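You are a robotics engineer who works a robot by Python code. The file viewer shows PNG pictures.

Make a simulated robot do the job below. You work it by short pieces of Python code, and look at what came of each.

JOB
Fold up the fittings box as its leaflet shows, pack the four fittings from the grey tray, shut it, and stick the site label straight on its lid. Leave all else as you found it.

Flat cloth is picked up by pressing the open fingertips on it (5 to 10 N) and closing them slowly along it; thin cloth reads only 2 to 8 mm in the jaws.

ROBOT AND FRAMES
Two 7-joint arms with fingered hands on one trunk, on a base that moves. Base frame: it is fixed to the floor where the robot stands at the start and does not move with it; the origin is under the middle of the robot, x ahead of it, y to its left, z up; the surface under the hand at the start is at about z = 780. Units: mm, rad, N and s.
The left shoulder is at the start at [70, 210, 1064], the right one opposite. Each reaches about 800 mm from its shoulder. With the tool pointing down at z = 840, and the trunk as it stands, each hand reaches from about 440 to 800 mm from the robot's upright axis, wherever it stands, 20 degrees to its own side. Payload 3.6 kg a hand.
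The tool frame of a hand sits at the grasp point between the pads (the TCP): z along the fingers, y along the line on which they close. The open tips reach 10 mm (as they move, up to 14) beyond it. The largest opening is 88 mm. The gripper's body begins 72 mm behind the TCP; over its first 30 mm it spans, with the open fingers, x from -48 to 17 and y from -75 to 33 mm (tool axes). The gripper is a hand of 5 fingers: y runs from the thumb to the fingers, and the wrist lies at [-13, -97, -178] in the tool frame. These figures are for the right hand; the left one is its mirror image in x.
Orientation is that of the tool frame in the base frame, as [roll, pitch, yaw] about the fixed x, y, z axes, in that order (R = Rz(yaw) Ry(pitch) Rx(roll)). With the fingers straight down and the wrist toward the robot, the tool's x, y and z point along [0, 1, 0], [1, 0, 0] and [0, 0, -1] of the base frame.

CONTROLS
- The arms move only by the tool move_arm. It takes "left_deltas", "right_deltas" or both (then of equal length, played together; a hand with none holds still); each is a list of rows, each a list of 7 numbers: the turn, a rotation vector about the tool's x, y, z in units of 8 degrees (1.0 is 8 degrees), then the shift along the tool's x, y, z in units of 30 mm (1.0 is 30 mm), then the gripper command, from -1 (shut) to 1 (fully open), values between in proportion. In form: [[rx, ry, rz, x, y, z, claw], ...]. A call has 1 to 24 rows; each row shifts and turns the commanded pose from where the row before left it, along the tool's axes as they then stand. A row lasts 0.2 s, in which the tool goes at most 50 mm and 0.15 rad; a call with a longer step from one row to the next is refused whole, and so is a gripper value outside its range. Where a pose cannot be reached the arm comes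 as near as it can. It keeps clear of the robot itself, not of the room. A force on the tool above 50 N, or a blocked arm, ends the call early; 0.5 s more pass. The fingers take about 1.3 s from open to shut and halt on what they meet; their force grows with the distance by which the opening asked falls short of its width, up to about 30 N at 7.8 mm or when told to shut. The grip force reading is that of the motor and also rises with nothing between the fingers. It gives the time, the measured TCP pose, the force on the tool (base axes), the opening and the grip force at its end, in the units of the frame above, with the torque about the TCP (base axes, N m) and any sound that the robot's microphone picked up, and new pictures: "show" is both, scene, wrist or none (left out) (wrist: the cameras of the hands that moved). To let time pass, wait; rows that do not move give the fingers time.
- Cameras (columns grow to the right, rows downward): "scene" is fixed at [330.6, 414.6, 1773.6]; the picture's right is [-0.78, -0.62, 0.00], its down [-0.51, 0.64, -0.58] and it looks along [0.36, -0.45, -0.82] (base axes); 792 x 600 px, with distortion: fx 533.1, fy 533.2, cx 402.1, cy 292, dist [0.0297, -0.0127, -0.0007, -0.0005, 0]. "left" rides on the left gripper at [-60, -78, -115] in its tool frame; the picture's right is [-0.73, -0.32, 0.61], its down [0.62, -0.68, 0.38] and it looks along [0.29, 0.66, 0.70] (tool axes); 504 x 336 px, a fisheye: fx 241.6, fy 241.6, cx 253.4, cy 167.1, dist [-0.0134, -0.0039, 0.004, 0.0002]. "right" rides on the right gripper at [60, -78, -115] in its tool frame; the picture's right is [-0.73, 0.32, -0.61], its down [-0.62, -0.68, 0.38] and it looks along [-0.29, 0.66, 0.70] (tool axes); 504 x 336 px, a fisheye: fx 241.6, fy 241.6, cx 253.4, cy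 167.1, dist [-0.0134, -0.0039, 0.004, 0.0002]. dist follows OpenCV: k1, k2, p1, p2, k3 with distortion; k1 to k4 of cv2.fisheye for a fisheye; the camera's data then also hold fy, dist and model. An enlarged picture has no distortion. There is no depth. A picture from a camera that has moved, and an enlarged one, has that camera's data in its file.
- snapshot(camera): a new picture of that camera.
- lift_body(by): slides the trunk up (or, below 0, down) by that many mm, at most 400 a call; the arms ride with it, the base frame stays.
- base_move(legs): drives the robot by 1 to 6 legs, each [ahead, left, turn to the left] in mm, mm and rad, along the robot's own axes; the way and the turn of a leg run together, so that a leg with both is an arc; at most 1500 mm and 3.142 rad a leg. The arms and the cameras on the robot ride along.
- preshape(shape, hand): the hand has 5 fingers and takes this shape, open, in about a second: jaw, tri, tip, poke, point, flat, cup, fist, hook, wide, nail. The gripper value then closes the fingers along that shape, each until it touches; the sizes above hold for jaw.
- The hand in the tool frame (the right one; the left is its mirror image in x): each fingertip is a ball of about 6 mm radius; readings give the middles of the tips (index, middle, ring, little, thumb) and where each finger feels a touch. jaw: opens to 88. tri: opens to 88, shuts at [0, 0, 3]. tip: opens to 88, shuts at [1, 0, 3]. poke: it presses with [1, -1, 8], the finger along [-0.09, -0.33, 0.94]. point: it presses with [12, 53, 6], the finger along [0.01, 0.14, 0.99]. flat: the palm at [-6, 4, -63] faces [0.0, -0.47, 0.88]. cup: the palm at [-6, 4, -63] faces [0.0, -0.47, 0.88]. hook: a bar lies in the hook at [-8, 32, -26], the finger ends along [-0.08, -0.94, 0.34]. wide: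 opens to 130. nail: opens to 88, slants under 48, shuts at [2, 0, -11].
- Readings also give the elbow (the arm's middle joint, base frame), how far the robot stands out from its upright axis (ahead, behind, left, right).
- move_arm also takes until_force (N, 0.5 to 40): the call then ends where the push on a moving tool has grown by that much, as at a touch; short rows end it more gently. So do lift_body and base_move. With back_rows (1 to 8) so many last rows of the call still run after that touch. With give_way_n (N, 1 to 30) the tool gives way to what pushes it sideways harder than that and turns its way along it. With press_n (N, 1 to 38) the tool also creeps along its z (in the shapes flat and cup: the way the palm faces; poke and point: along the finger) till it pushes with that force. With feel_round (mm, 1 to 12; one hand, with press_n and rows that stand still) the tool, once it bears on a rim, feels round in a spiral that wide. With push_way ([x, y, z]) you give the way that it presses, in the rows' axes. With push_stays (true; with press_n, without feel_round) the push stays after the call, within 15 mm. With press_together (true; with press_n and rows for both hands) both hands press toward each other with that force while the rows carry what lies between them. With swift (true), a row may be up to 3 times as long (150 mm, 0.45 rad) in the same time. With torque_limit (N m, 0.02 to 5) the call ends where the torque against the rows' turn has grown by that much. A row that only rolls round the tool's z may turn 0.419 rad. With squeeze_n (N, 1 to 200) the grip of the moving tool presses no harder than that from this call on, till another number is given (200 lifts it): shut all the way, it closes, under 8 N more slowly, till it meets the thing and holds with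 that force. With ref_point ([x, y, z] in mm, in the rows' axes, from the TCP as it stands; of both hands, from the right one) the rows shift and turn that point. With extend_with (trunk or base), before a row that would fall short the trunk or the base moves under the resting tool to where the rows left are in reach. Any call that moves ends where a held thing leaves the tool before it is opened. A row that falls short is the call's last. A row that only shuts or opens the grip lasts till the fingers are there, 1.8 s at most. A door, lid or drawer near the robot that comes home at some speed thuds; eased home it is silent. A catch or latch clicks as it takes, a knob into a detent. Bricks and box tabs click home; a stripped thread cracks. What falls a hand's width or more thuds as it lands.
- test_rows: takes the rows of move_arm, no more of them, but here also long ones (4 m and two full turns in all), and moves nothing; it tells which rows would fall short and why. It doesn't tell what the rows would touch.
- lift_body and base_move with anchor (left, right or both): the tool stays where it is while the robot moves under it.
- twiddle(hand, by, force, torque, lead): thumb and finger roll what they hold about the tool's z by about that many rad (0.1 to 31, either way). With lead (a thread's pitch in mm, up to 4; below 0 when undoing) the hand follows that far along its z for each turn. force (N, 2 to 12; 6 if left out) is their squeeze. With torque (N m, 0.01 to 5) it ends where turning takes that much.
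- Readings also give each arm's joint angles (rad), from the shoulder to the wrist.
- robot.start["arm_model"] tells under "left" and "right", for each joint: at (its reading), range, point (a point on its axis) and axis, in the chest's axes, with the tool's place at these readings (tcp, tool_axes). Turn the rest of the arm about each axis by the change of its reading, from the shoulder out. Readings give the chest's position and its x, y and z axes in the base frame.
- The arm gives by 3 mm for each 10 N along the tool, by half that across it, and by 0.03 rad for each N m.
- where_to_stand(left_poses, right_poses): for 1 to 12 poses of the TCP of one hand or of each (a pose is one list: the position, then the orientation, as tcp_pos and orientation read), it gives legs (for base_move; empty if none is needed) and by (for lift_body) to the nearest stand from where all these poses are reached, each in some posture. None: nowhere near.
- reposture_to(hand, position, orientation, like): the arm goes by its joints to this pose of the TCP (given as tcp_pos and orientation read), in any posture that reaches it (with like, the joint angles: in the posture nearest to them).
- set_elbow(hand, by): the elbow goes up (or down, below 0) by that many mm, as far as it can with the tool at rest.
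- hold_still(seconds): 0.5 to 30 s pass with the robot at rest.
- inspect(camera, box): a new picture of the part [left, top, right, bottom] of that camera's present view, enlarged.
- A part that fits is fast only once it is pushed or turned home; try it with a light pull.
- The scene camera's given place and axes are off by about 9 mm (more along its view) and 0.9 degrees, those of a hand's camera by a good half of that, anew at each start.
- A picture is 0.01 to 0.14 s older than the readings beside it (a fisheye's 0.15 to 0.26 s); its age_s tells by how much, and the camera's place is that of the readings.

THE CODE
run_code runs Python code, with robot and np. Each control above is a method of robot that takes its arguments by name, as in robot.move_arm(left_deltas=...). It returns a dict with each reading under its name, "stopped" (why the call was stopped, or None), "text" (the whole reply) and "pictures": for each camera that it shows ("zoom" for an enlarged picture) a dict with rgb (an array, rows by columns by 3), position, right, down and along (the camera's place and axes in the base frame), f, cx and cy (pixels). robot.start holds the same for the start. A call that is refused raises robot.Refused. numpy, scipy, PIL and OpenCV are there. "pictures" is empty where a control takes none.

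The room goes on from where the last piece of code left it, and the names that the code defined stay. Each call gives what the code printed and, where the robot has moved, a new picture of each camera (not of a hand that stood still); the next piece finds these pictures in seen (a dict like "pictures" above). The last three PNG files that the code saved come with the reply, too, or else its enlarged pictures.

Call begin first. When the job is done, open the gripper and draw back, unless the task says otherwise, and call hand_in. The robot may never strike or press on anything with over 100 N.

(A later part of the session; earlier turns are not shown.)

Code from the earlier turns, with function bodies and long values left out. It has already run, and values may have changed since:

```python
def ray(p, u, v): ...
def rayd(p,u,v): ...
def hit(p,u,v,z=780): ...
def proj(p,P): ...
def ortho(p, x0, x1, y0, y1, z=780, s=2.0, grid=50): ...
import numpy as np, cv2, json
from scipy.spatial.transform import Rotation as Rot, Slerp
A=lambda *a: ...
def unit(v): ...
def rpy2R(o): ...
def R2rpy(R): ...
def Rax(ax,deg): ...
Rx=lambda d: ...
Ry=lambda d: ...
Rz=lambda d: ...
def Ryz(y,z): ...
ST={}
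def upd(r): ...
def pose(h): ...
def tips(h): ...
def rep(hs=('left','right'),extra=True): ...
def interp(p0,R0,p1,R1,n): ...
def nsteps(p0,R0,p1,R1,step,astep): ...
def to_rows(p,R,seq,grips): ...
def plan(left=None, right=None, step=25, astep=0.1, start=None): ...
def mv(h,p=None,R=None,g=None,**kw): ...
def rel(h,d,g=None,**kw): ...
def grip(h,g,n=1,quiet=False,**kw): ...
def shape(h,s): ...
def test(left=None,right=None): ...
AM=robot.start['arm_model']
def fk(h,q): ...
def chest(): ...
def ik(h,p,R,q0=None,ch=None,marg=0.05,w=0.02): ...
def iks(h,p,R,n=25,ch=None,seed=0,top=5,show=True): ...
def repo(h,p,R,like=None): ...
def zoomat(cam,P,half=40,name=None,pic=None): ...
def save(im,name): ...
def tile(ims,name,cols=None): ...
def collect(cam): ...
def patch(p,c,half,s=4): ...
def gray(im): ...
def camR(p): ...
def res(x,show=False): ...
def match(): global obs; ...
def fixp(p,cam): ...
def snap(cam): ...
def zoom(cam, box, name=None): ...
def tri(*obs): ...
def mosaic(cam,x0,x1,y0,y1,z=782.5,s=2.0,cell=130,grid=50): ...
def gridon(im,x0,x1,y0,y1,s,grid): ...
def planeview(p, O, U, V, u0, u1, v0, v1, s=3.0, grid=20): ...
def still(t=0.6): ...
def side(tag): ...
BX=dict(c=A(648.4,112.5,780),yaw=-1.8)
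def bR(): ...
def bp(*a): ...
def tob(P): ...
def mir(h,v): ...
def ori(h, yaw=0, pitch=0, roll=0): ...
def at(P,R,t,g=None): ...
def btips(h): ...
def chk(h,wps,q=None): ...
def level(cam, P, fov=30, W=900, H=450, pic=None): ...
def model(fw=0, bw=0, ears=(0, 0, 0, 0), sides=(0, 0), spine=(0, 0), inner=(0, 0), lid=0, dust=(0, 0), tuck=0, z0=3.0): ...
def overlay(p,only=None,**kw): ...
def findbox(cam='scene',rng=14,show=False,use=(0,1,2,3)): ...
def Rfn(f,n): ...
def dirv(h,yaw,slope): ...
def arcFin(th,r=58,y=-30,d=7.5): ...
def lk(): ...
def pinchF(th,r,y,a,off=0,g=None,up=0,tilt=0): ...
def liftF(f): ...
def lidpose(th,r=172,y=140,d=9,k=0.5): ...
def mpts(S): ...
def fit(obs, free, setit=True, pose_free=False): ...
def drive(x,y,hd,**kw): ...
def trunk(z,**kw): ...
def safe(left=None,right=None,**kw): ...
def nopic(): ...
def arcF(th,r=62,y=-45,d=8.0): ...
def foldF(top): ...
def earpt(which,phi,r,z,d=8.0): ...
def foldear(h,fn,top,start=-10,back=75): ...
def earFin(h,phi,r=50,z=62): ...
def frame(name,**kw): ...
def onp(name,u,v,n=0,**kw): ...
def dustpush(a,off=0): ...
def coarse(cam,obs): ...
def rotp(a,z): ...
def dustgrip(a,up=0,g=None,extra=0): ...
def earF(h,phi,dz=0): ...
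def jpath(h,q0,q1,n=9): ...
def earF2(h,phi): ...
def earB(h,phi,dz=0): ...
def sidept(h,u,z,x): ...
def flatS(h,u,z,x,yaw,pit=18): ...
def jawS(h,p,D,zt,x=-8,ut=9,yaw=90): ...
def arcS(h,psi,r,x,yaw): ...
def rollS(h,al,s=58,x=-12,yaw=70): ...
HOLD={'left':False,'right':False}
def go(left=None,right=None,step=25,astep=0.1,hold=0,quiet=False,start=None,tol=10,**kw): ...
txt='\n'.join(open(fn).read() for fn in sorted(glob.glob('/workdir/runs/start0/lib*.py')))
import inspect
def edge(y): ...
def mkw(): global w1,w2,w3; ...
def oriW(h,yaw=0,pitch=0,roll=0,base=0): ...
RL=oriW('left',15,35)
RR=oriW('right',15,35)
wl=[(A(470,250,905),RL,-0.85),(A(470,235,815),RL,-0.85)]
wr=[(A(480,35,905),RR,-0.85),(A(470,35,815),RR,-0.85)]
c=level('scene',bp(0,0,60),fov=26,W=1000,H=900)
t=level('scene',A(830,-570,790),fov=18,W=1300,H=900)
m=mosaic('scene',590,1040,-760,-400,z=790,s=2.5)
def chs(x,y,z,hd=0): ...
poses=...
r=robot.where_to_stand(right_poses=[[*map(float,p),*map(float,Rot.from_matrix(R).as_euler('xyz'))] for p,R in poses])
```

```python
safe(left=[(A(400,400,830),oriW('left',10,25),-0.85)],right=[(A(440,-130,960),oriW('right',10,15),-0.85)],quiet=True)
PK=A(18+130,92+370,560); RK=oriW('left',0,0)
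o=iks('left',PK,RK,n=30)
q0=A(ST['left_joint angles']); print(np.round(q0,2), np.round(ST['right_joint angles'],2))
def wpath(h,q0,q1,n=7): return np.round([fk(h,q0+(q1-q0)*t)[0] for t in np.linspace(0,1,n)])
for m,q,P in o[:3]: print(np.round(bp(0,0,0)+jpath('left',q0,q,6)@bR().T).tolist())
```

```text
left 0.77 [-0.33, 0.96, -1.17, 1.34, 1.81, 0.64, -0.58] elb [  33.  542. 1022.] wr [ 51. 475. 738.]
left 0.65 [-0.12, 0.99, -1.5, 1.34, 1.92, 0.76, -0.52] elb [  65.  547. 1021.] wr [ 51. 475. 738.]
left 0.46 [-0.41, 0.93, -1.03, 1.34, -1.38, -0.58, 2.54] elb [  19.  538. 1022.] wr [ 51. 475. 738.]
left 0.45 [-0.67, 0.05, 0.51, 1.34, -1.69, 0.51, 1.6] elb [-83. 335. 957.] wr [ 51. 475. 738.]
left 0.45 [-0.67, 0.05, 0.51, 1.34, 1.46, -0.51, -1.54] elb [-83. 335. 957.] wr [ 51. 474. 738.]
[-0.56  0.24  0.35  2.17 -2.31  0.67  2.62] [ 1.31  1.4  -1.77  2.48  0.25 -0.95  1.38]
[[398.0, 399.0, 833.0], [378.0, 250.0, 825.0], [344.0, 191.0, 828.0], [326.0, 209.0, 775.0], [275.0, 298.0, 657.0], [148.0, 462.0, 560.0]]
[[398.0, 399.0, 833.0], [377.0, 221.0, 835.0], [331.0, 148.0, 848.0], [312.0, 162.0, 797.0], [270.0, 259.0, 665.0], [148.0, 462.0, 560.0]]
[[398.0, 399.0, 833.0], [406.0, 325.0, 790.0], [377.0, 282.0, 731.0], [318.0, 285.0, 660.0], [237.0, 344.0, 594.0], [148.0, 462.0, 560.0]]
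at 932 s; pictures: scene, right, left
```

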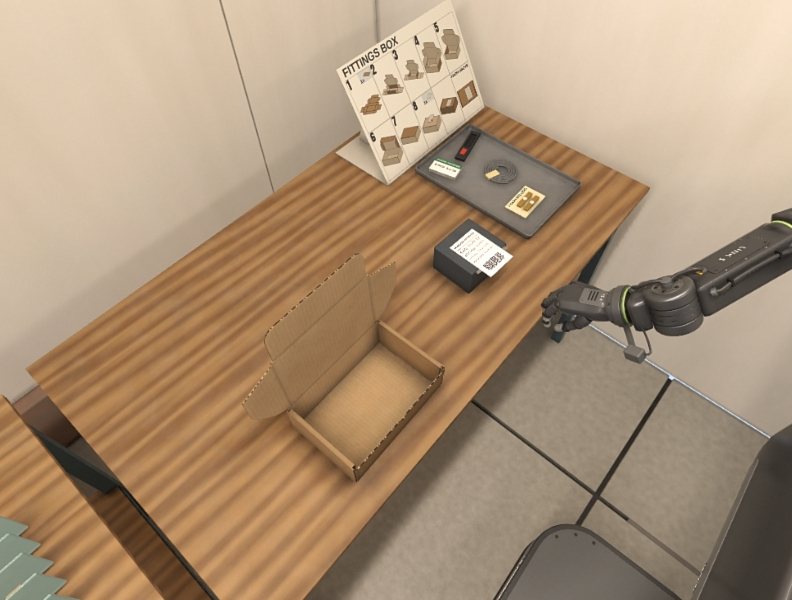

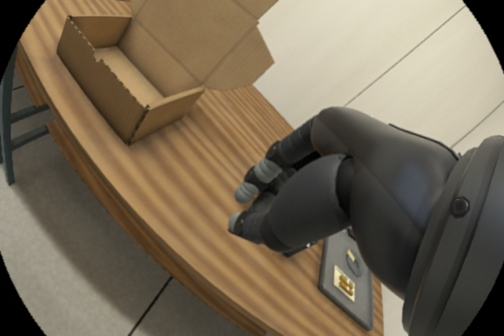

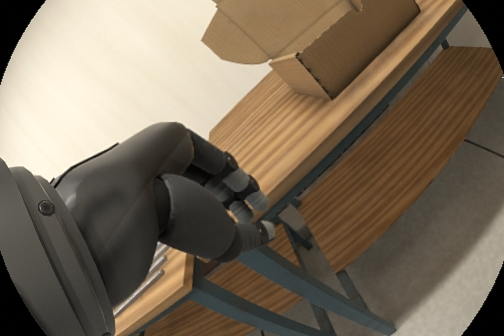

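```python
repo('left',PK,RK,like=[-0.67,0.05,0.51,1.34,-1.69,0.51,1.6])
s=snap('scene')
for uv in [(670,378),(780,440),(590,325),(556,341)]: print(uv,hit(s,*uv,0))
print(hit(s,650,187,780),hit(s,490,108,780))
print(ST['stands out'])
for cx,cy,cz in [(290,-280,1150),(290,-280,1100),(270,-250,1100)]:
    print(cx,cy,cz)
    for p,R in poses[:4]+[(A(935,-595,940),oriW('right',12)),(A(698,-518,940),oriW('right',0))]:
        q,e,ea,P=ik('right',p,R,A(1.4,0.9,-1.7,1.66,1.0,-0.8,0.6),ch=(A(cx,cy,cz),np.eye(3))); rg=A(AM['right']['range'])
        print(np.round(q,2),round(e,1),round(np.minimum(q-rg[:,0],rg[:,1]-q).min(),2),np.round(P[3]))
```

```text
ik [-0.67, 0.05, 0.51, 1.34, -1.69, 0.51, 1.6] 0.0 0.0
L p[148.5, 462.4, 559.7] o[-3.137, -0.002, 1.571] F[0.4, -0.1, 0.3] w6.8 gf0.0
[-0.679, 0.068, 0.485, 1.33, -1.648, 0.487, 1.593]
(670, 378) [ 128.42 -849.37    0.  ]
(780, 440) [-244.77 -863.22    0.  ]
(590, 325) [ 455.27 -869.33    0.  ]
(556, 341) [ 520.36 -725.27    0.  ]
[ 481.42 -771.56  780.  ] [ 983.63 -784.91  780.  ]
[463.0, 267.0, 423.0, 572.0]
290 -280 1150
[ 1.23  0.81 -1.61  1.13  1.33 -0.58  0.23] 0.0 0.84 [ 577. -691. 1072.]
[ 1.26  0.69 -1.67  1.31  0.95 -0.69  0.77] 0.0 0.72 [ 600. -662. 1070.]
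[ 1.16  1.12 -1.66  1.84  0.63 -0.81  1.15] 0.0 0.61 [ 504. -753. 1085.]
[ 1.05  1.22 -1.71  2.26  0.32 -1.05  1.46] 0.0 0.25 [ 472. -767. 1081.]
[ 1.49  0.92 -1.55  1.34  1.38 -0.89  0.26] 0.0 0.53 [ 565. -717. 1135.]
[ 1.48  1.34 -1.61  2.46  0.86 -1.26  1.24] 2.9 0.05 [ 455. -782. 1141.]
290 -280 1100
[ 1.32  0.87 -1.61  1.23  1.33 -0.68  0.26] 0.0 0.74 [ 571. -704. 1046.]
[ 1.35  0.74 -1.66  1.41  1.01 -0.79  0.75] 0.0 0.63 [ 598. -674. 1045.]
[ 1.29  1.17 -1.67  1.93  0.75 -0.89  1.08] 0.0 0.53 [ 497. -761. 1058.]
[ 1.2   1.28 -1.71  2.37  0.47 -1.12  1.39] 0.0 0.15 [ 465. -775. 1054.]
[ 1.57  0.93 -1.51  1.34  1.41 -0.99  0.24] 0.0 0.42 [ 565. -718. 1102.]
[ 1.61  1.34 -1.53  2.46  1.06 -1.34  1.18] 3.4 0.05 [ 456. -782. 1106.]
270 -250 1100
[ 1.28  0.81 -1.5   1.03  1.46 -0.7   0.02] 0.0 0.71 [ 560. -662. 1036.]
[ 1.35  0.73 -1.65  1.28  1.13 -0.73  0.58] 0.0 0.68 [ 579. -642. 1045.]
[ 1.31  1.17 -1.68  1.81  0.84 -0.81  0.96] 0.0 0.61 [ 477. -732. 1061.]
[ 1.23  1.33 -1.71  2.28  0.54 -1.    1.3 ] 0.0 0.24 [ 433. -750. 1063.]
[ 1.54  0.88 -1.46  1.15  1.48 -1.    0.07] 0.0 0.41 [ 555. -678. 1098.]
[ 1.6   1.4  -1.54  2.39  1.07 -1.27  1.06] 0.0 0.12 [ 417. -757. 1104.]
at 934 s; pictures: scene, left
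```

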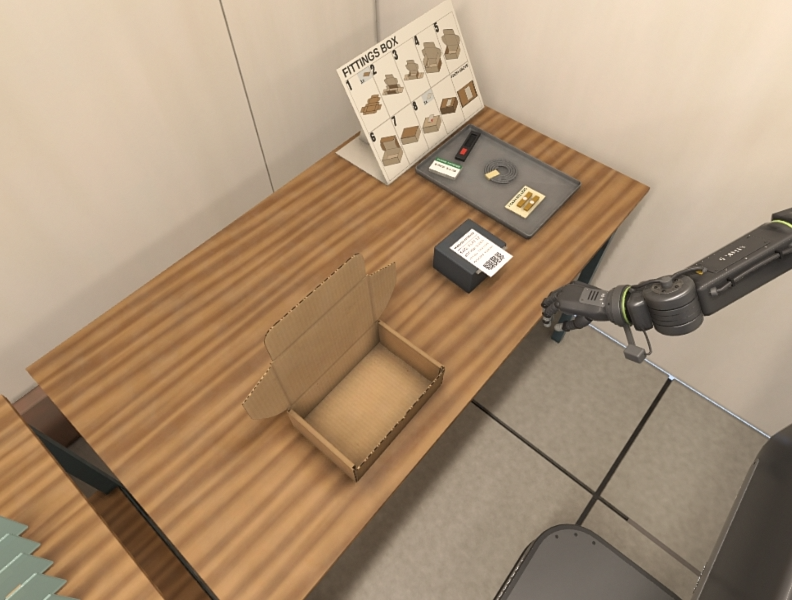

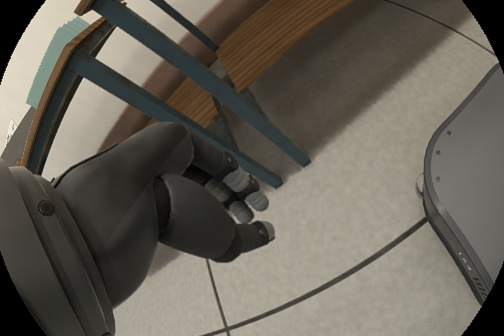

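```python
for cx,cy,cz in [(290,-190,1130),(300,-190,1090)]:
    print(cx,cy,cz)
    for p,R in poses+[(A(935,-595,920),oriW('right',12)),(A(698,-518,920),oriW('right',0)),(A(760,-400,960),oriW('right',10)),(A(680,-150,960),oriW('right',40))]:
        q,e,ea,P=ik('right',p,R,A(1.4,0.9,-1.7,1.66,1.0,-0.8,0.6),ch=(A(cx,cy,cz),np.eye(3))); rg=A(AM['right']['range'])
        print(np.round(p),np.round(q,2),round(e,1),round(np.minimum(q-rg[:,0],rg[:,1]-q).min(),2),np.round(P[3]))
```

```text
290 -190 1130
[ 935. -595.  790.] [ 1.16  0.87 -1.39  0.93  1.59 -0.67 -0.23] 0.1 0.74 [ 562. -615. 1048.]
[ 925. -487.  790.] [ 1.3   0.85 -1.67  1.28  1.19 -0.62  0.46] 0.0 0.79 [ 573. -610. 1067.]
[ 808. -570.  790.] [ 1.26  1.28 -1.72  1.74  0.88 -0.63  0.85] 0.0 0.77 [ 467. -685. 1092.]
[ 698. -518.  790.] [ 1.2   1.48 -1.8   2.21  0.48 -0.78  1.24] 0.0 0.3 [ 407. -703. 1104.]
[660. 150. 800.] [ 1.05 -0.35 -1.57  1.17  0.81 -0.86  0.41] 18.8 0.05 [ 599. -267.  993.]
[660.  90. 800.] [ 1.24 -0.26 -1.75  1.32  0.95 -0.83  0.56] 0.0 0.14 [ 629. -293. 1033.]
[650. 130. 920.] [ 1.44 -0.35 -1.57  1.33  1.12 -0.99  0.56] 4.9 0.05 [ 633. -267. 1095.]
[ 935. -595.  920.] [ 1.43  0.98 -1.44  1.12  1.55 -0.9  -0.09] 0.0 0.51 [ 550. -639. 1107.]
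[ 698. -518.  920.] [ 1.48  1.62 -1.62  2.37  0.98 -1.03  0.92] 0.0 0.14 [ 370. -708. 1128.]
[ 760. -400.  960.] [ 1.59  1.17 -1.57  2.25  1.06 -1.2   1.  ] 0.0 0.22 [ 503. -671. 1134.]
[ 680. -150.  960.] [ 1.6   0.47 -1.57  2.24  1.01 -1.27  1.17] 0.0 0.14 [ 644. -513. 1139.]
300 -190 1090
[ 935. -595.  790.] [ 1.26  0.96 -1.46  1.09  1.55 -0.71 -0.12] 0.0 0.7 [ 557. -635. 1032.]
[ 925. -487.  790.] [ 1.37  0.92 -1.66  1.4   1.19 -0.71  0.5 ] 0.0 0.7 [ 572. -626. 1046.]
[ 808. -570.  790.] [ 1.35  1.35 -1.71  1.84  0.96 -0.72  0.79] 0.0 0.67 [ 458. -693. 1066.]
[ 698. -518.  790.] [ 1.31  1.57 -1.79  2.31  0.61 -0.84  1.14] 0.0 0.2 [ 394. -706. 1077.]
[660. 150. 800.] [ 1.15 -0.35 -1.57  1.26  0.87 -0.92  0.48] 16.9 0.05 [ 622. -267.  978.]
[660.  90. 800.] [ 1.32 -0.25 -1.71  1.42  0.99 -0.9   0.62] 0.0 0.15 [ 648. -295. 1016.]
[650. 130. 920.] [ 1.59 -0.35 -1.57  1.37  1.24 -0.99  0.61] 5.1 0.05 [ 645. -267. 1096.]
[ 935. -595.  920.] [ 1.51  1.02 -1.44  1.19  1.55 -0.98 -0.05] 0.0 0.43 [ 551. -647. 1083.]
[ 698. -518.  920.] [ 1.55  1.66 -1.53  2.41  1.12 -1.13  0.85] 0.0 0.1 [ 368. -708. 1092.]
[ 760. -400.  960.] [ 1.68  1.19 -1.52  2.27  1.18 -1.27  0.98] 0.0 0.14 [ 508. -673. 1108.]
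[ 680. -150.  960.] [ 1.72  0.47 -1.53  2.26  1.15 -1.29  1.18] 0.0 0.12 [ 651. -512. 1134.]
at 934 s; pictures: none, as the robot has not moved
```

```python
safe(right=[(A(500,-120,1050),oriW('right',10,10),-0.85)],quiet=True)
trunk(1140)
print(pose('right')[0],pose('left')[0])
drive(290,-200,0)
print(np.round(ST['right_joint angles'],2), ST['stands out'])
safe(right=[(A(830,-600,960),oriW('right',10,0),-0.85)])
still(0.6)
r1=snap('right'); save(cv2.resize(r1['rgb'],None,fx=2,fy=2),'r.png')
save(ortho(r1,600,1020,-720,-400,790,2.5,50),'m.png')
```

```text
chest [18.5, 94.8, 1142.4] None
[ 499.3 -119.3  976.5] [148.9 463.8 486.9]
base [283.9, -193.9, 0.002] None
[ 1.63  1.24 -1.67  2.33  0.84 -1.07  1.11] [523.0, 267.0, 422.0, 557.0]
R p[830.2, -599.6, 958.8] o[-3.141, 0.001, 1.742] F[0.4, 0.0, -0.7] w6.8 gf0.0
  > right joints allow a turn about the tool's z of: [1.571, -1.222]
at 944 s; pictures: scene, right, left, r.png, m.png
```

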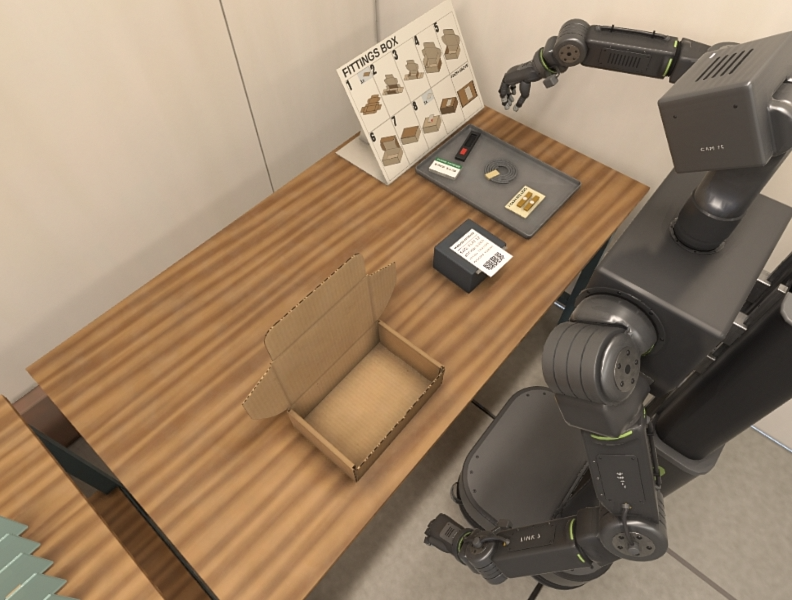

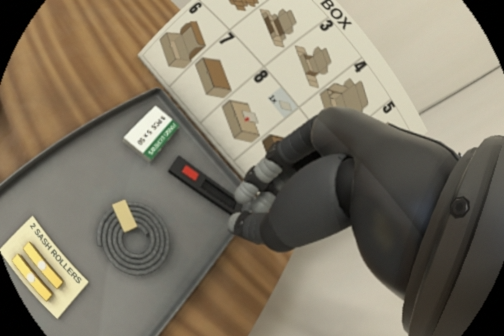

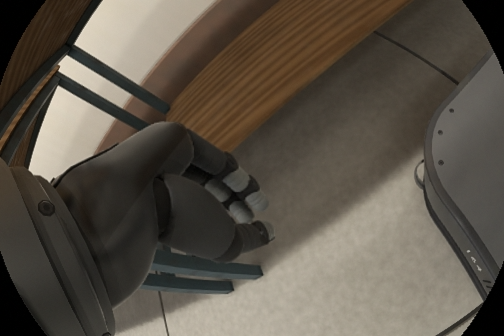

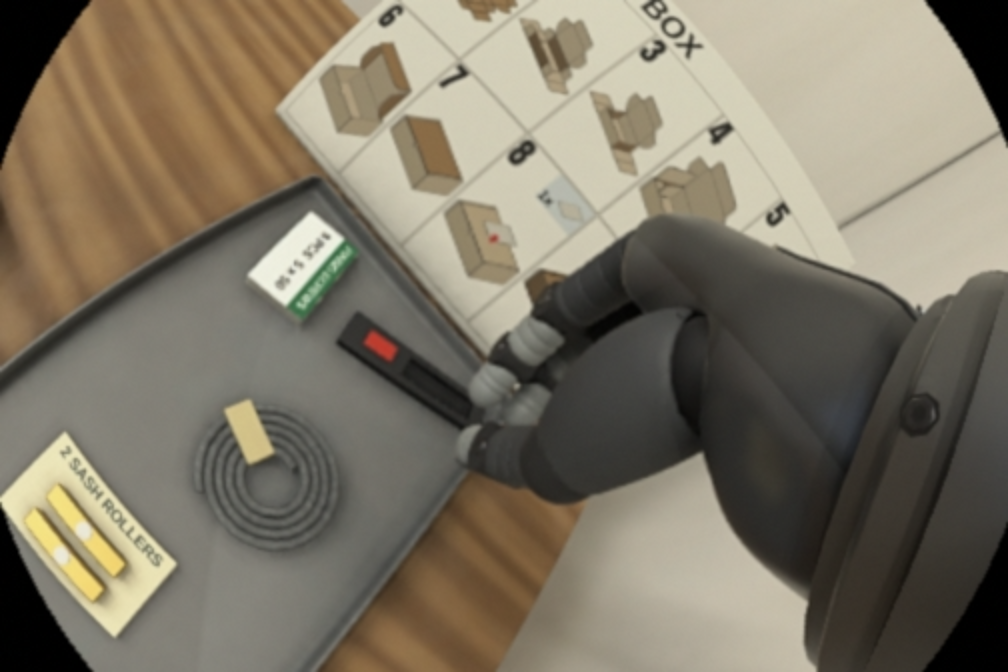

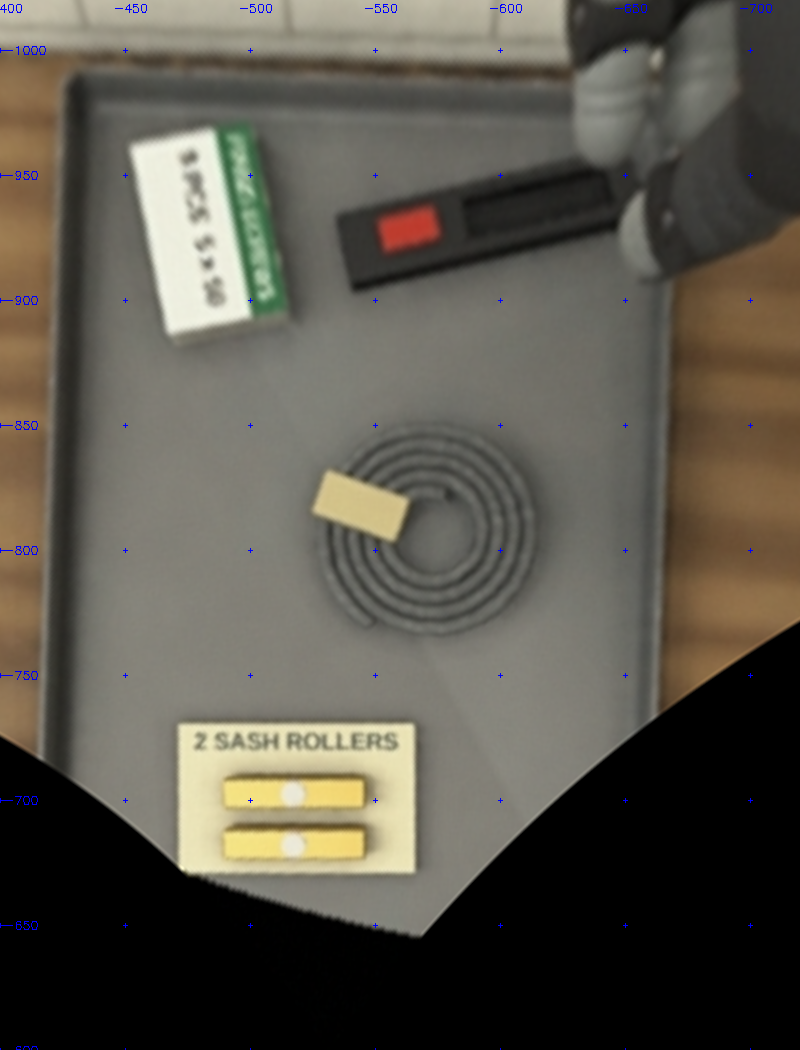

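```python
s=snap('scene')
def T2(a,b):
    P1=A(1040-a[1]/2.5,-400-a[0]/2.5,790); P2=A(1020-b[1]/2.5,-400-b[0]/2.5,790)
    return tri((s,*proj(s,P1)[0]),(r1,*proj(r1,P2)[0]))
for n,a,b in [('card FR',(414,777),(415,723)),('card NR',(414,926),(415,872)),('card FL',(177,777),(179,723)),('dot1',(316,836),(293,793)),('dot2',(316,887),(293,846)),('scr FL',(156,197),(130,146)),('scr FR',(272,175),(250,122)),('scr NL',(191,381),(168,334)),('scr NR',(308,360),(288,310)),('latch FL',(356,265),(337,214)),('latch NL',(372,334),(352,286)),('red',(431,279),(409,228)),('tape1',(338,520),(329,470)),('tape2',(419,548),(410,498)),('tape3',(404,589),(396,541))]:
    X,e=T2(a,b); print(n,np.round(X,1),round(e,1))
print(hit(s,*proj(s,A(1040-196/2.5,-400-645/2.5,790))[0],799),hit(s,*proj(s,A(1040-262/2.5,-400-660/2.5,790))[0],799))
z1=level('right',A(1040,-540,860),fov=55,W=1200,H=700); save(z1['rgb'],'z1.png')
z2=level('scene',A(1035,-680,860),fov=9,W=1000,H=700); save(z2['rgb'],'z2.png')
```

```text
card FR [ 730.2 -566.3  789. ] 0.6
card NR [ 670.4 -566.3  788.9] 0.6
card FL [ 730.2 -471.5  789. ] 0.6
dot1 [ 703.2 -518.6  797.7] 0.7
dot2 [ 682.8 -518.6  797.8] 0.5
scr FL [ 955.7 -455.   798. ] 0.3
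scr FR [ 965.1 -501.6  797.6] 0.0
scr NL [ 883.  -469.5  797.3] 0.3
scr NR [ 892.  -516.4  797.2] 0.1
latch FL [ 929.6 -535.4  797.1] 0.0
latch NL [ 901.7 -541.3  797.4] 0.3
red [ 923.  -563.5  798.8] 0.0
tape1 [ 830.6 -532.   793.3] 0.3
tape2 [ 819.4 -564.   793.6] 0.4
tape3 [ 802.9 -558.4  793.2] 0.0
[ 955.78 -648.07  799.  ] [ 929.63 -654.02  799.  ]
at 944 s; pictures: z1.png, z2.png
```

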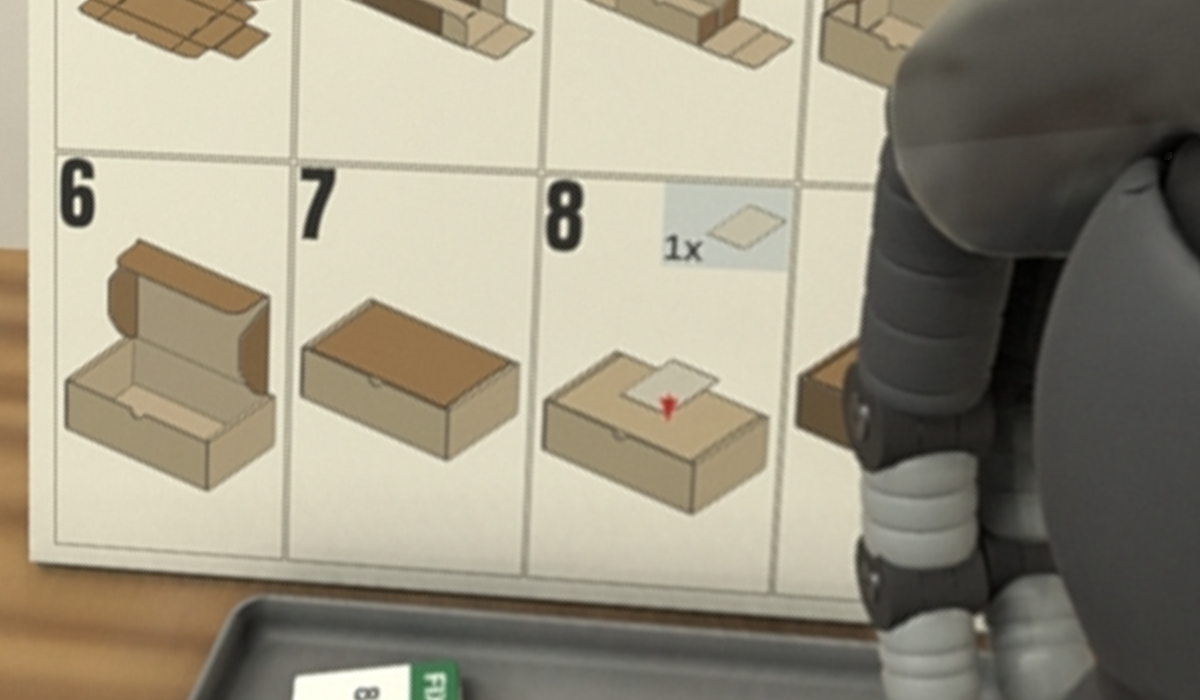

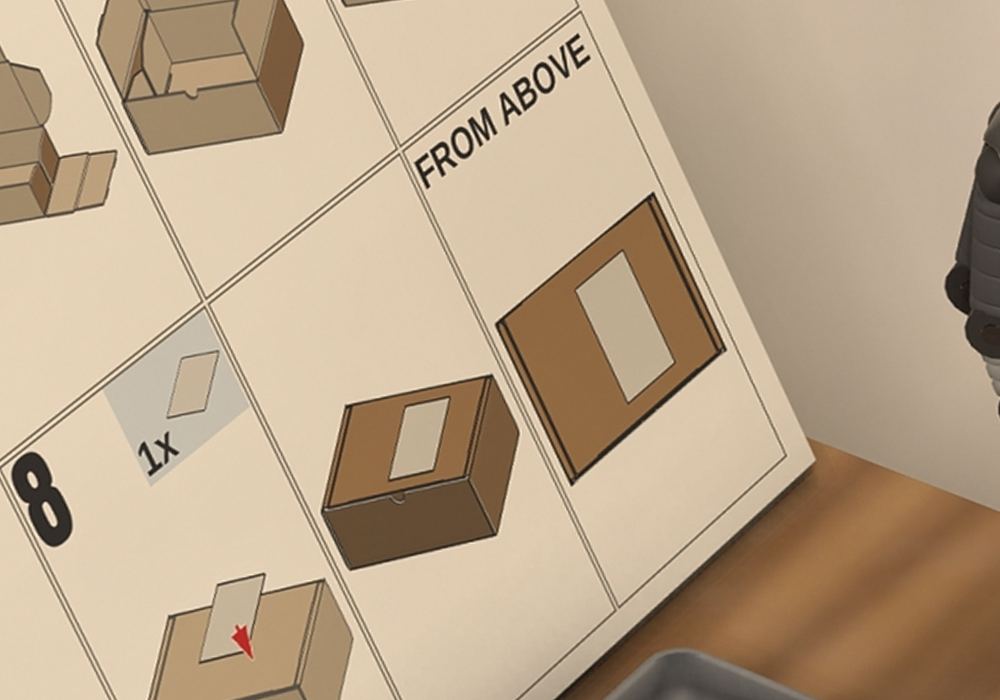

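```python
H=cv2.getPerspectiveTransform(np.float32([(497,322),(654,194),(726,350),(572,485)]),np.float32([(126.7,81.4),(-126.7,81.4),(-126.7,-81.4),(126.7,-81.4)]))
print('label (y,x):',cv2.perspectiveTransform(np.float32([[(576,289),(623,250),(674,363),(628,404)]]),H)[0])
shape('right','tri')
PL=A(928.2,-593.8,0); RLt=oriW('right',12); g=44/44-1
safe(right=[(PL+A(-20,0,880),RLt,g),(PL+A(0,0,822),RLt,g)])
still(0.6); print(np.round(tips('right'),1))
a=level('right',PL+A(0,0,795),fov=60,W=800,H=600); c=level('scene',PL+A(0,0,810),fov=9,W=800,H=600)
tile([a['rgb'],c['rgb']],'o.png')
```

```text
label (y,x): [[ 18.84  58.14]
 [-57.91  58.35]
 [-56.58 -57.49]
 [ 19.99 -58.29]]
R p[925.6, -593.0, 823.8] o[3.141, 0.0, 1.785] F[0.5, 0.3, -0.1] w43.3 gf0.1
  > right joints allow a turn about the tool's z of: [0.0, -0.524]
[[ 951.5 -580.6  819.3]
 [ 954.  -594.6  820.2]
 [ 924.6 -614.9  869.2]
 [ 924.8 -624.4  874.4]
 [ 897.2 -599.   820.9]]
at 947 s; pictures: scene, right, o.png
```

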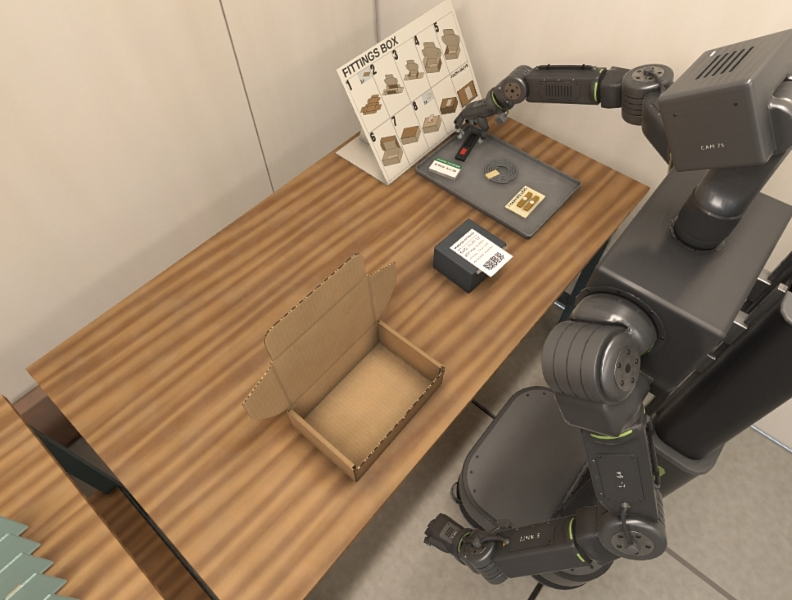

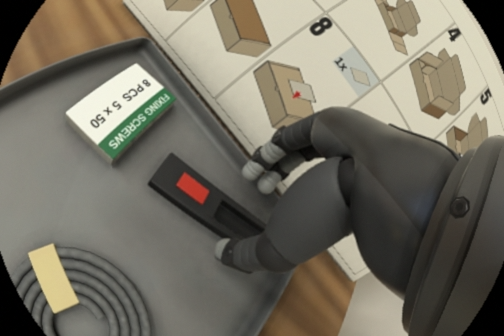

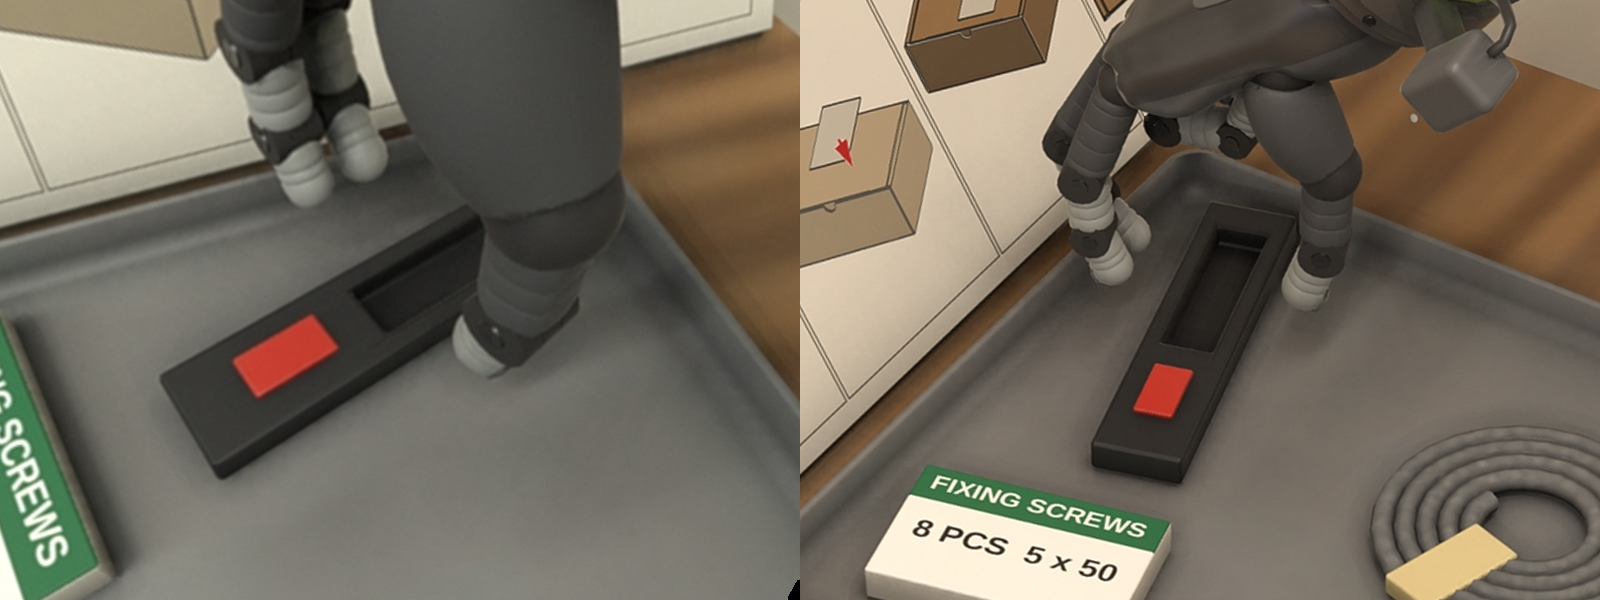

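```python
go(right=[(PL+A(0,0,802),RLt,g)],step=6,until_force=3,quiet=True)
go(right=[(PL+A(0,0,792),RLt,g)],step=1.5,until_force=2.5)
print(np.round(tips('right'),1))
P,R=pose('right')
go(right=[(A(PL[0],PL[1],P[2]+1.5),RLt,g)],quiet=True)
grip('right',-1,n=3,squeeze_n=12)
HOLD['right']=True
P,R=pose('right')
go(right=[(P+A(0,0,25),R,-1)],step=5)
still(0.6); print(np.round(tips('right'),1)); rep(('right',))
a=level('right',PL+A(0,0,815),fov=60,W=800,H=600); c=level('scene',PL+A(0,0,810),fov=9,W=800,H=600)
tile([a['rgb'],c['rgb']],'o.png')
```

```text
R p[930.0, -593.2, 793.8] o[-3.141, -0.002, 1.775] F[0.3, 0.4, 1.4] w43.6 gf0.0
  > right_touch: [[11.1, 30.0, 10.1], -, -, -, -]
  > right joints allow a turn about the tool's z of: [0.0, -0.524]
[[ 955.9 -581.1  789.3]
 [ 958.3 -595.1  790.2]
 [ 928.9 -615.3  839.3]
 [ 929.  -624.8  844.4]
 [ 901.5 -598.9  791.1]]
R p[927.1, -595.1, 794.7] o[-3.141, -0.002, 1.775] F[0.6, 0.4, 0.6] w24.3 gf12.4
  > left_mean force: [0.03, 0.03, 0.0]
  > right_mean force: [0.01, -0.09, 0.18]
  > right_touch: [[6.7, 14.0, 3.3], [-7.3, 14.2, 3.6], -, -, [0.1, -12.9, 2.7]]
  > right joints allow a turn about the tool's z of: [0.0, -0.524]
R p[926.9, -596.1, 820.2] o[-3.135, 0.003, 1.781] F[0.1, -0.2, -0.1] w24.0 gf11.7
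  > right_touch: [[6.9, 13.9, 3.5], [-7.4, 14.6, 3.8], -, -, [1.5, -13.8, 2.2]]
  > right joints allow a turn about the tool's z of: [0.0, -0.524]
[[ 944.1 -584.3  817.4]
 [ 946.8 -596.9  816.3]
 [ 928.2 -616.3  874.6]
 [ 930.6 -626.2  879.1]
 [ 910.9 -597.7  818.2]]
R p[928.3, -594.8, 820.1] o[-3.133, 0.001, 1.78] F[0.1, -0.5, 0.5] w24.0 gf11.8
  > left_mean force: [0.09, -0.07, -0.04]
  > right_mean force: [-0.31, -0.28, -0.49]
  > right_touch: [[7.0, 14.6, 2.7], [-7.1, 13.6, 2.7], -, -, [1.5, -14.6, 2.4]]
at 955 s; pictures: scene, right, o.png
```

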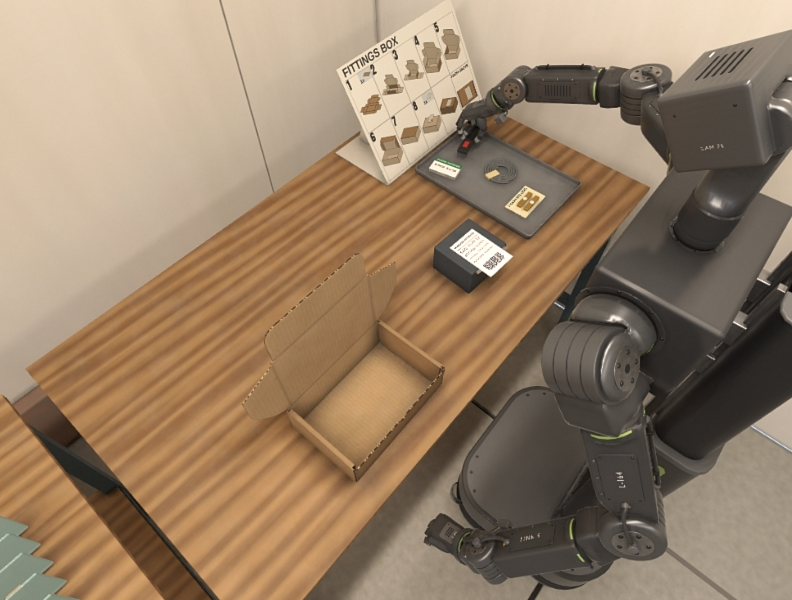

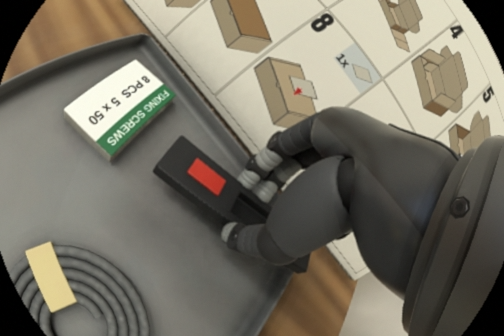

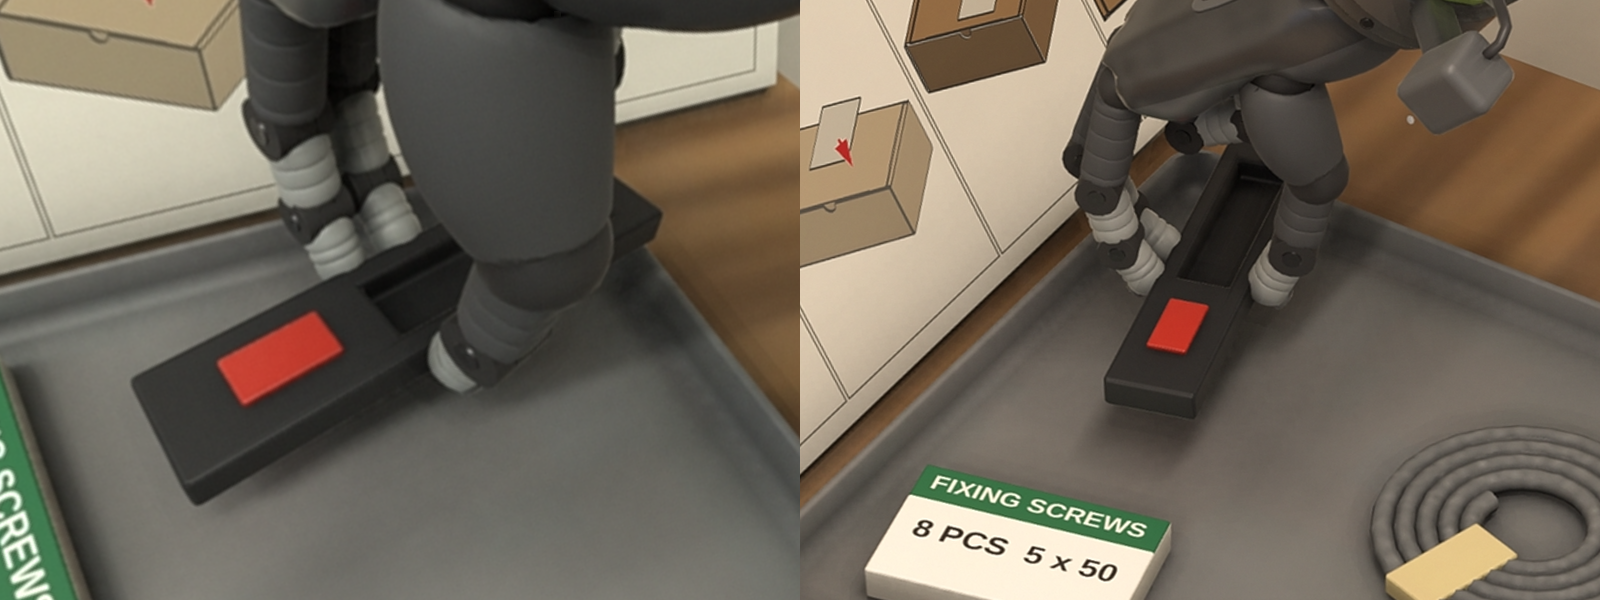

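```python
def carry(R=None):
    P,R0=pose('right'); x,y,hd=ST['robot x, y, heading']
    safe(right=[(A(P[0]-15,P[1],max(P[2],900)),R0),(A(x+480,y-225,950),R if R is not None else oriW('right',20))],step=18,quiet=True)
carry()
drive(150,200,0)
print(pose('right')[0],np.round(ST['right_joint angles'],2),ST['right_opening'] if 'right_opening' in ST else '')
R85=ori('right',87)
w=[(bp(-10,-30,160),ori('right',60)),(bp(6,0,130),R85),(bp(6,0,40),R85)]
chk('right',w)
safe(right=w[:2],step=15)
still(0.6)
c=level('scene',bp(0,0,80),fov=26,W=1000,H=900); save(overlay(c),'o.png')
```

```text
base [153.9, 209.7, -0.006] None
[630.2 -16.3 950.5] [ 1.66  1.23 -1.72  2.19  1.13 -0.99  0.76] 
[1.55, 0.9, -1.63, 1.96, 1.52, -0.86, 0.03] err 0.0 0.0 marg 0.55 elb [ 430. -225. 1137.] wr [ 598.   14. 1118.]
[1.4, 0.72, -1.51, 1.66, 1.83, -1.0, -0.69] err 0.0 0.0 marg 0.41 elb [ 464. -182. 1103.] wr [ 659.   36. 1088.]
[1.25, 0.67, -1.57, 1.56, 1.78, -0.87, -0.81] err 0.0 0.0 marg 0.54 elb [ 462. -171. 1061.] wr [659.  36. 998.]
R p[650.4, 135.5, 911.6] o[3.141, -0.001, 3.076] F[-1.2, 0.4, -0.8] w22.3 gf12.1
  > right_touch: [[7.7, 14.3, 3.6], [-6.0, 14.3, 3.3], -, -, [0.1, -14.1, 2.7]]
  > right joints allow a turn about the tool's z of: [3.142, -1.047]
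at 966 s; pictures: scene, right, left, o.png
```

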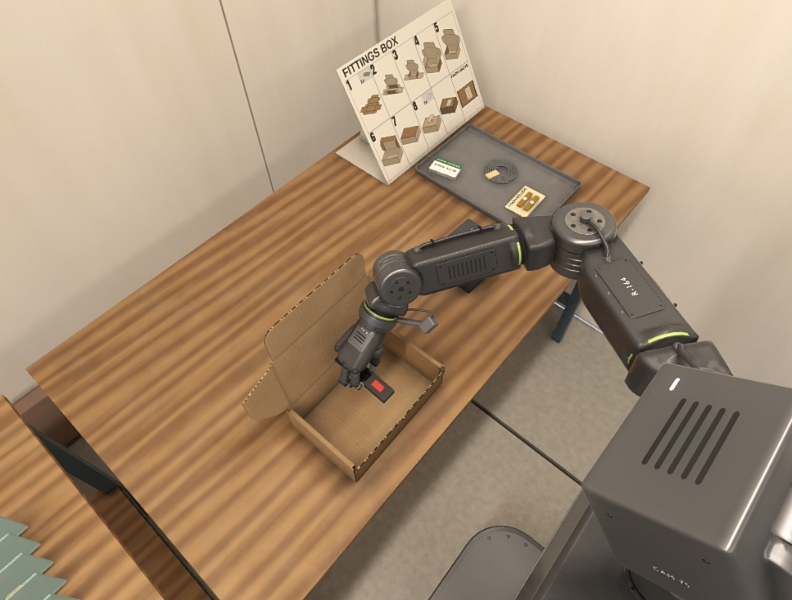

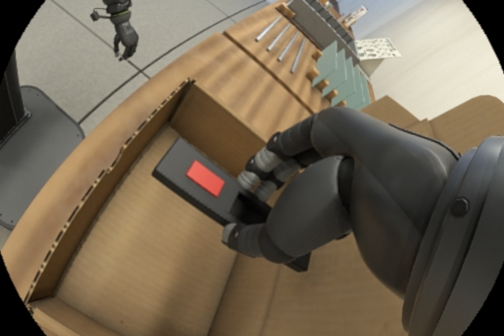

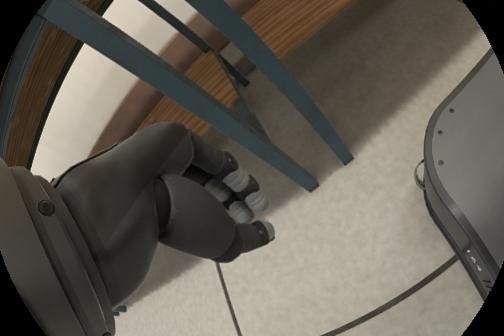

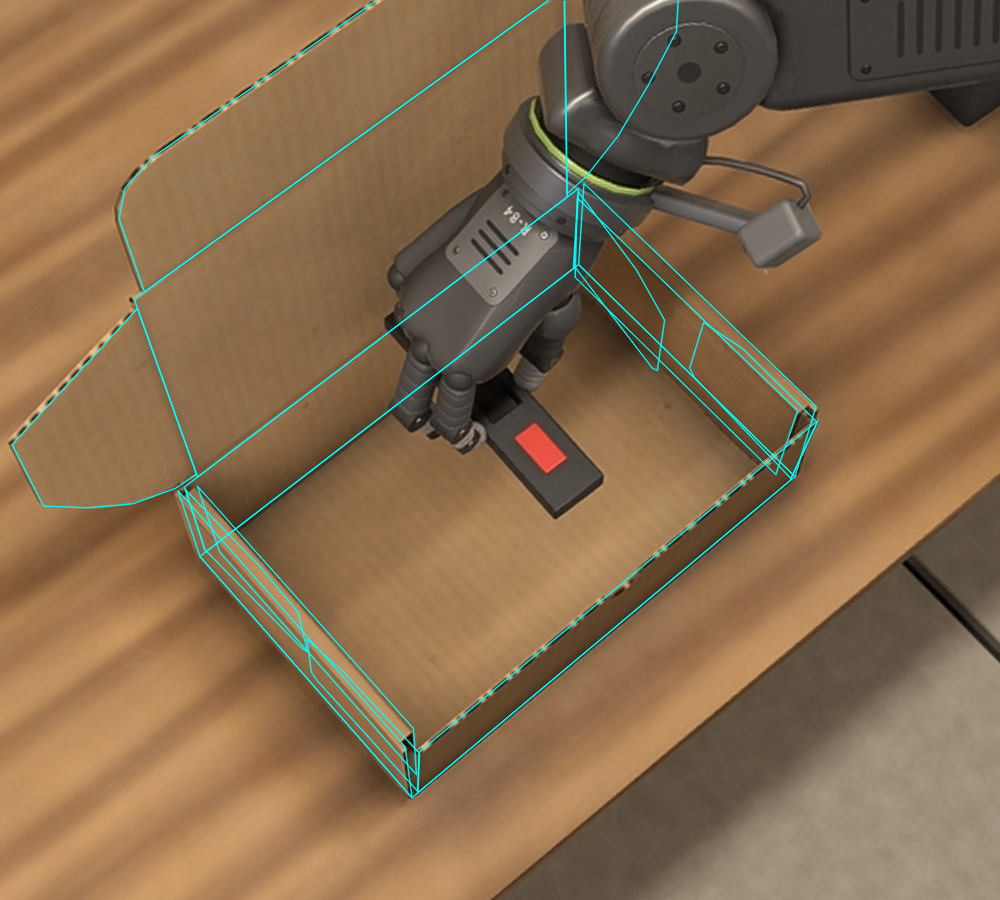

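```python
def place(x,y,z,R,gopen,zup=135):
    go(right=[(bp(x,y,100),R)],step=12,quiet=True)
    go(right=[(bp(x,y,z+10),R)],step=10,until_force=3,quiet=True)
    if not ST['stopped']: go(right=[(bp(x,y,z-3),R)],step=1.5,until_force=2.0)
    print(np.round(tob(pose('right')[0]),1))
    HOLD['right']=False
    grip('right',gopen,n=2,quiet=True)
    P,R=pose('right')
    go(right=[(P+A(0,0,25),R,gopen)],step=6,quiet=True)
    go(right=[(bp(x-8,y,zup),R,gopen)],step=15,quiet=True)
place(11,-8,14.5,ori('right',88),40/44-1)
x,y,hd=ST['robot x, y, heading']
safe(right=[(A(x+480,y-225,950),oriW('right',20))],quiet=True)
still(0.6)
c=level('scene',bp(0,0,40),fov=22,W=900,H=800); save(overlay(c),'o.png')
drive(290,-200,0)
```

```text
R p[656.7, 125.5, 793.2] o[3.141, 0.0, 3.093] F[0.5, 0.3, 0.6] w22.6 gf11.8
  stopped: stopped in row 10 (right hand): the force on the tool changed by as much as was asked; the commanded pose now lies on the row's line, as far along as the tool got
  > right_touch: [[7.6, 13.1, 3.0], [-6.1, 13.8, 3.0], -, -, [1.1, -14.0, 2.9]]
  > right joints allow a turn about the tool's z of: [0.349, -1.222]
  > stopped in row 10 (right hand): the force on the tool changed by as much as was asked; the commanded pose now lies on the row's line, as far along as the tool got
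[10.1 -7.9 13.2]
base [288.2, -192.5, 0.006] None
at 985 s; pictures: scene, right, left, o.png
```

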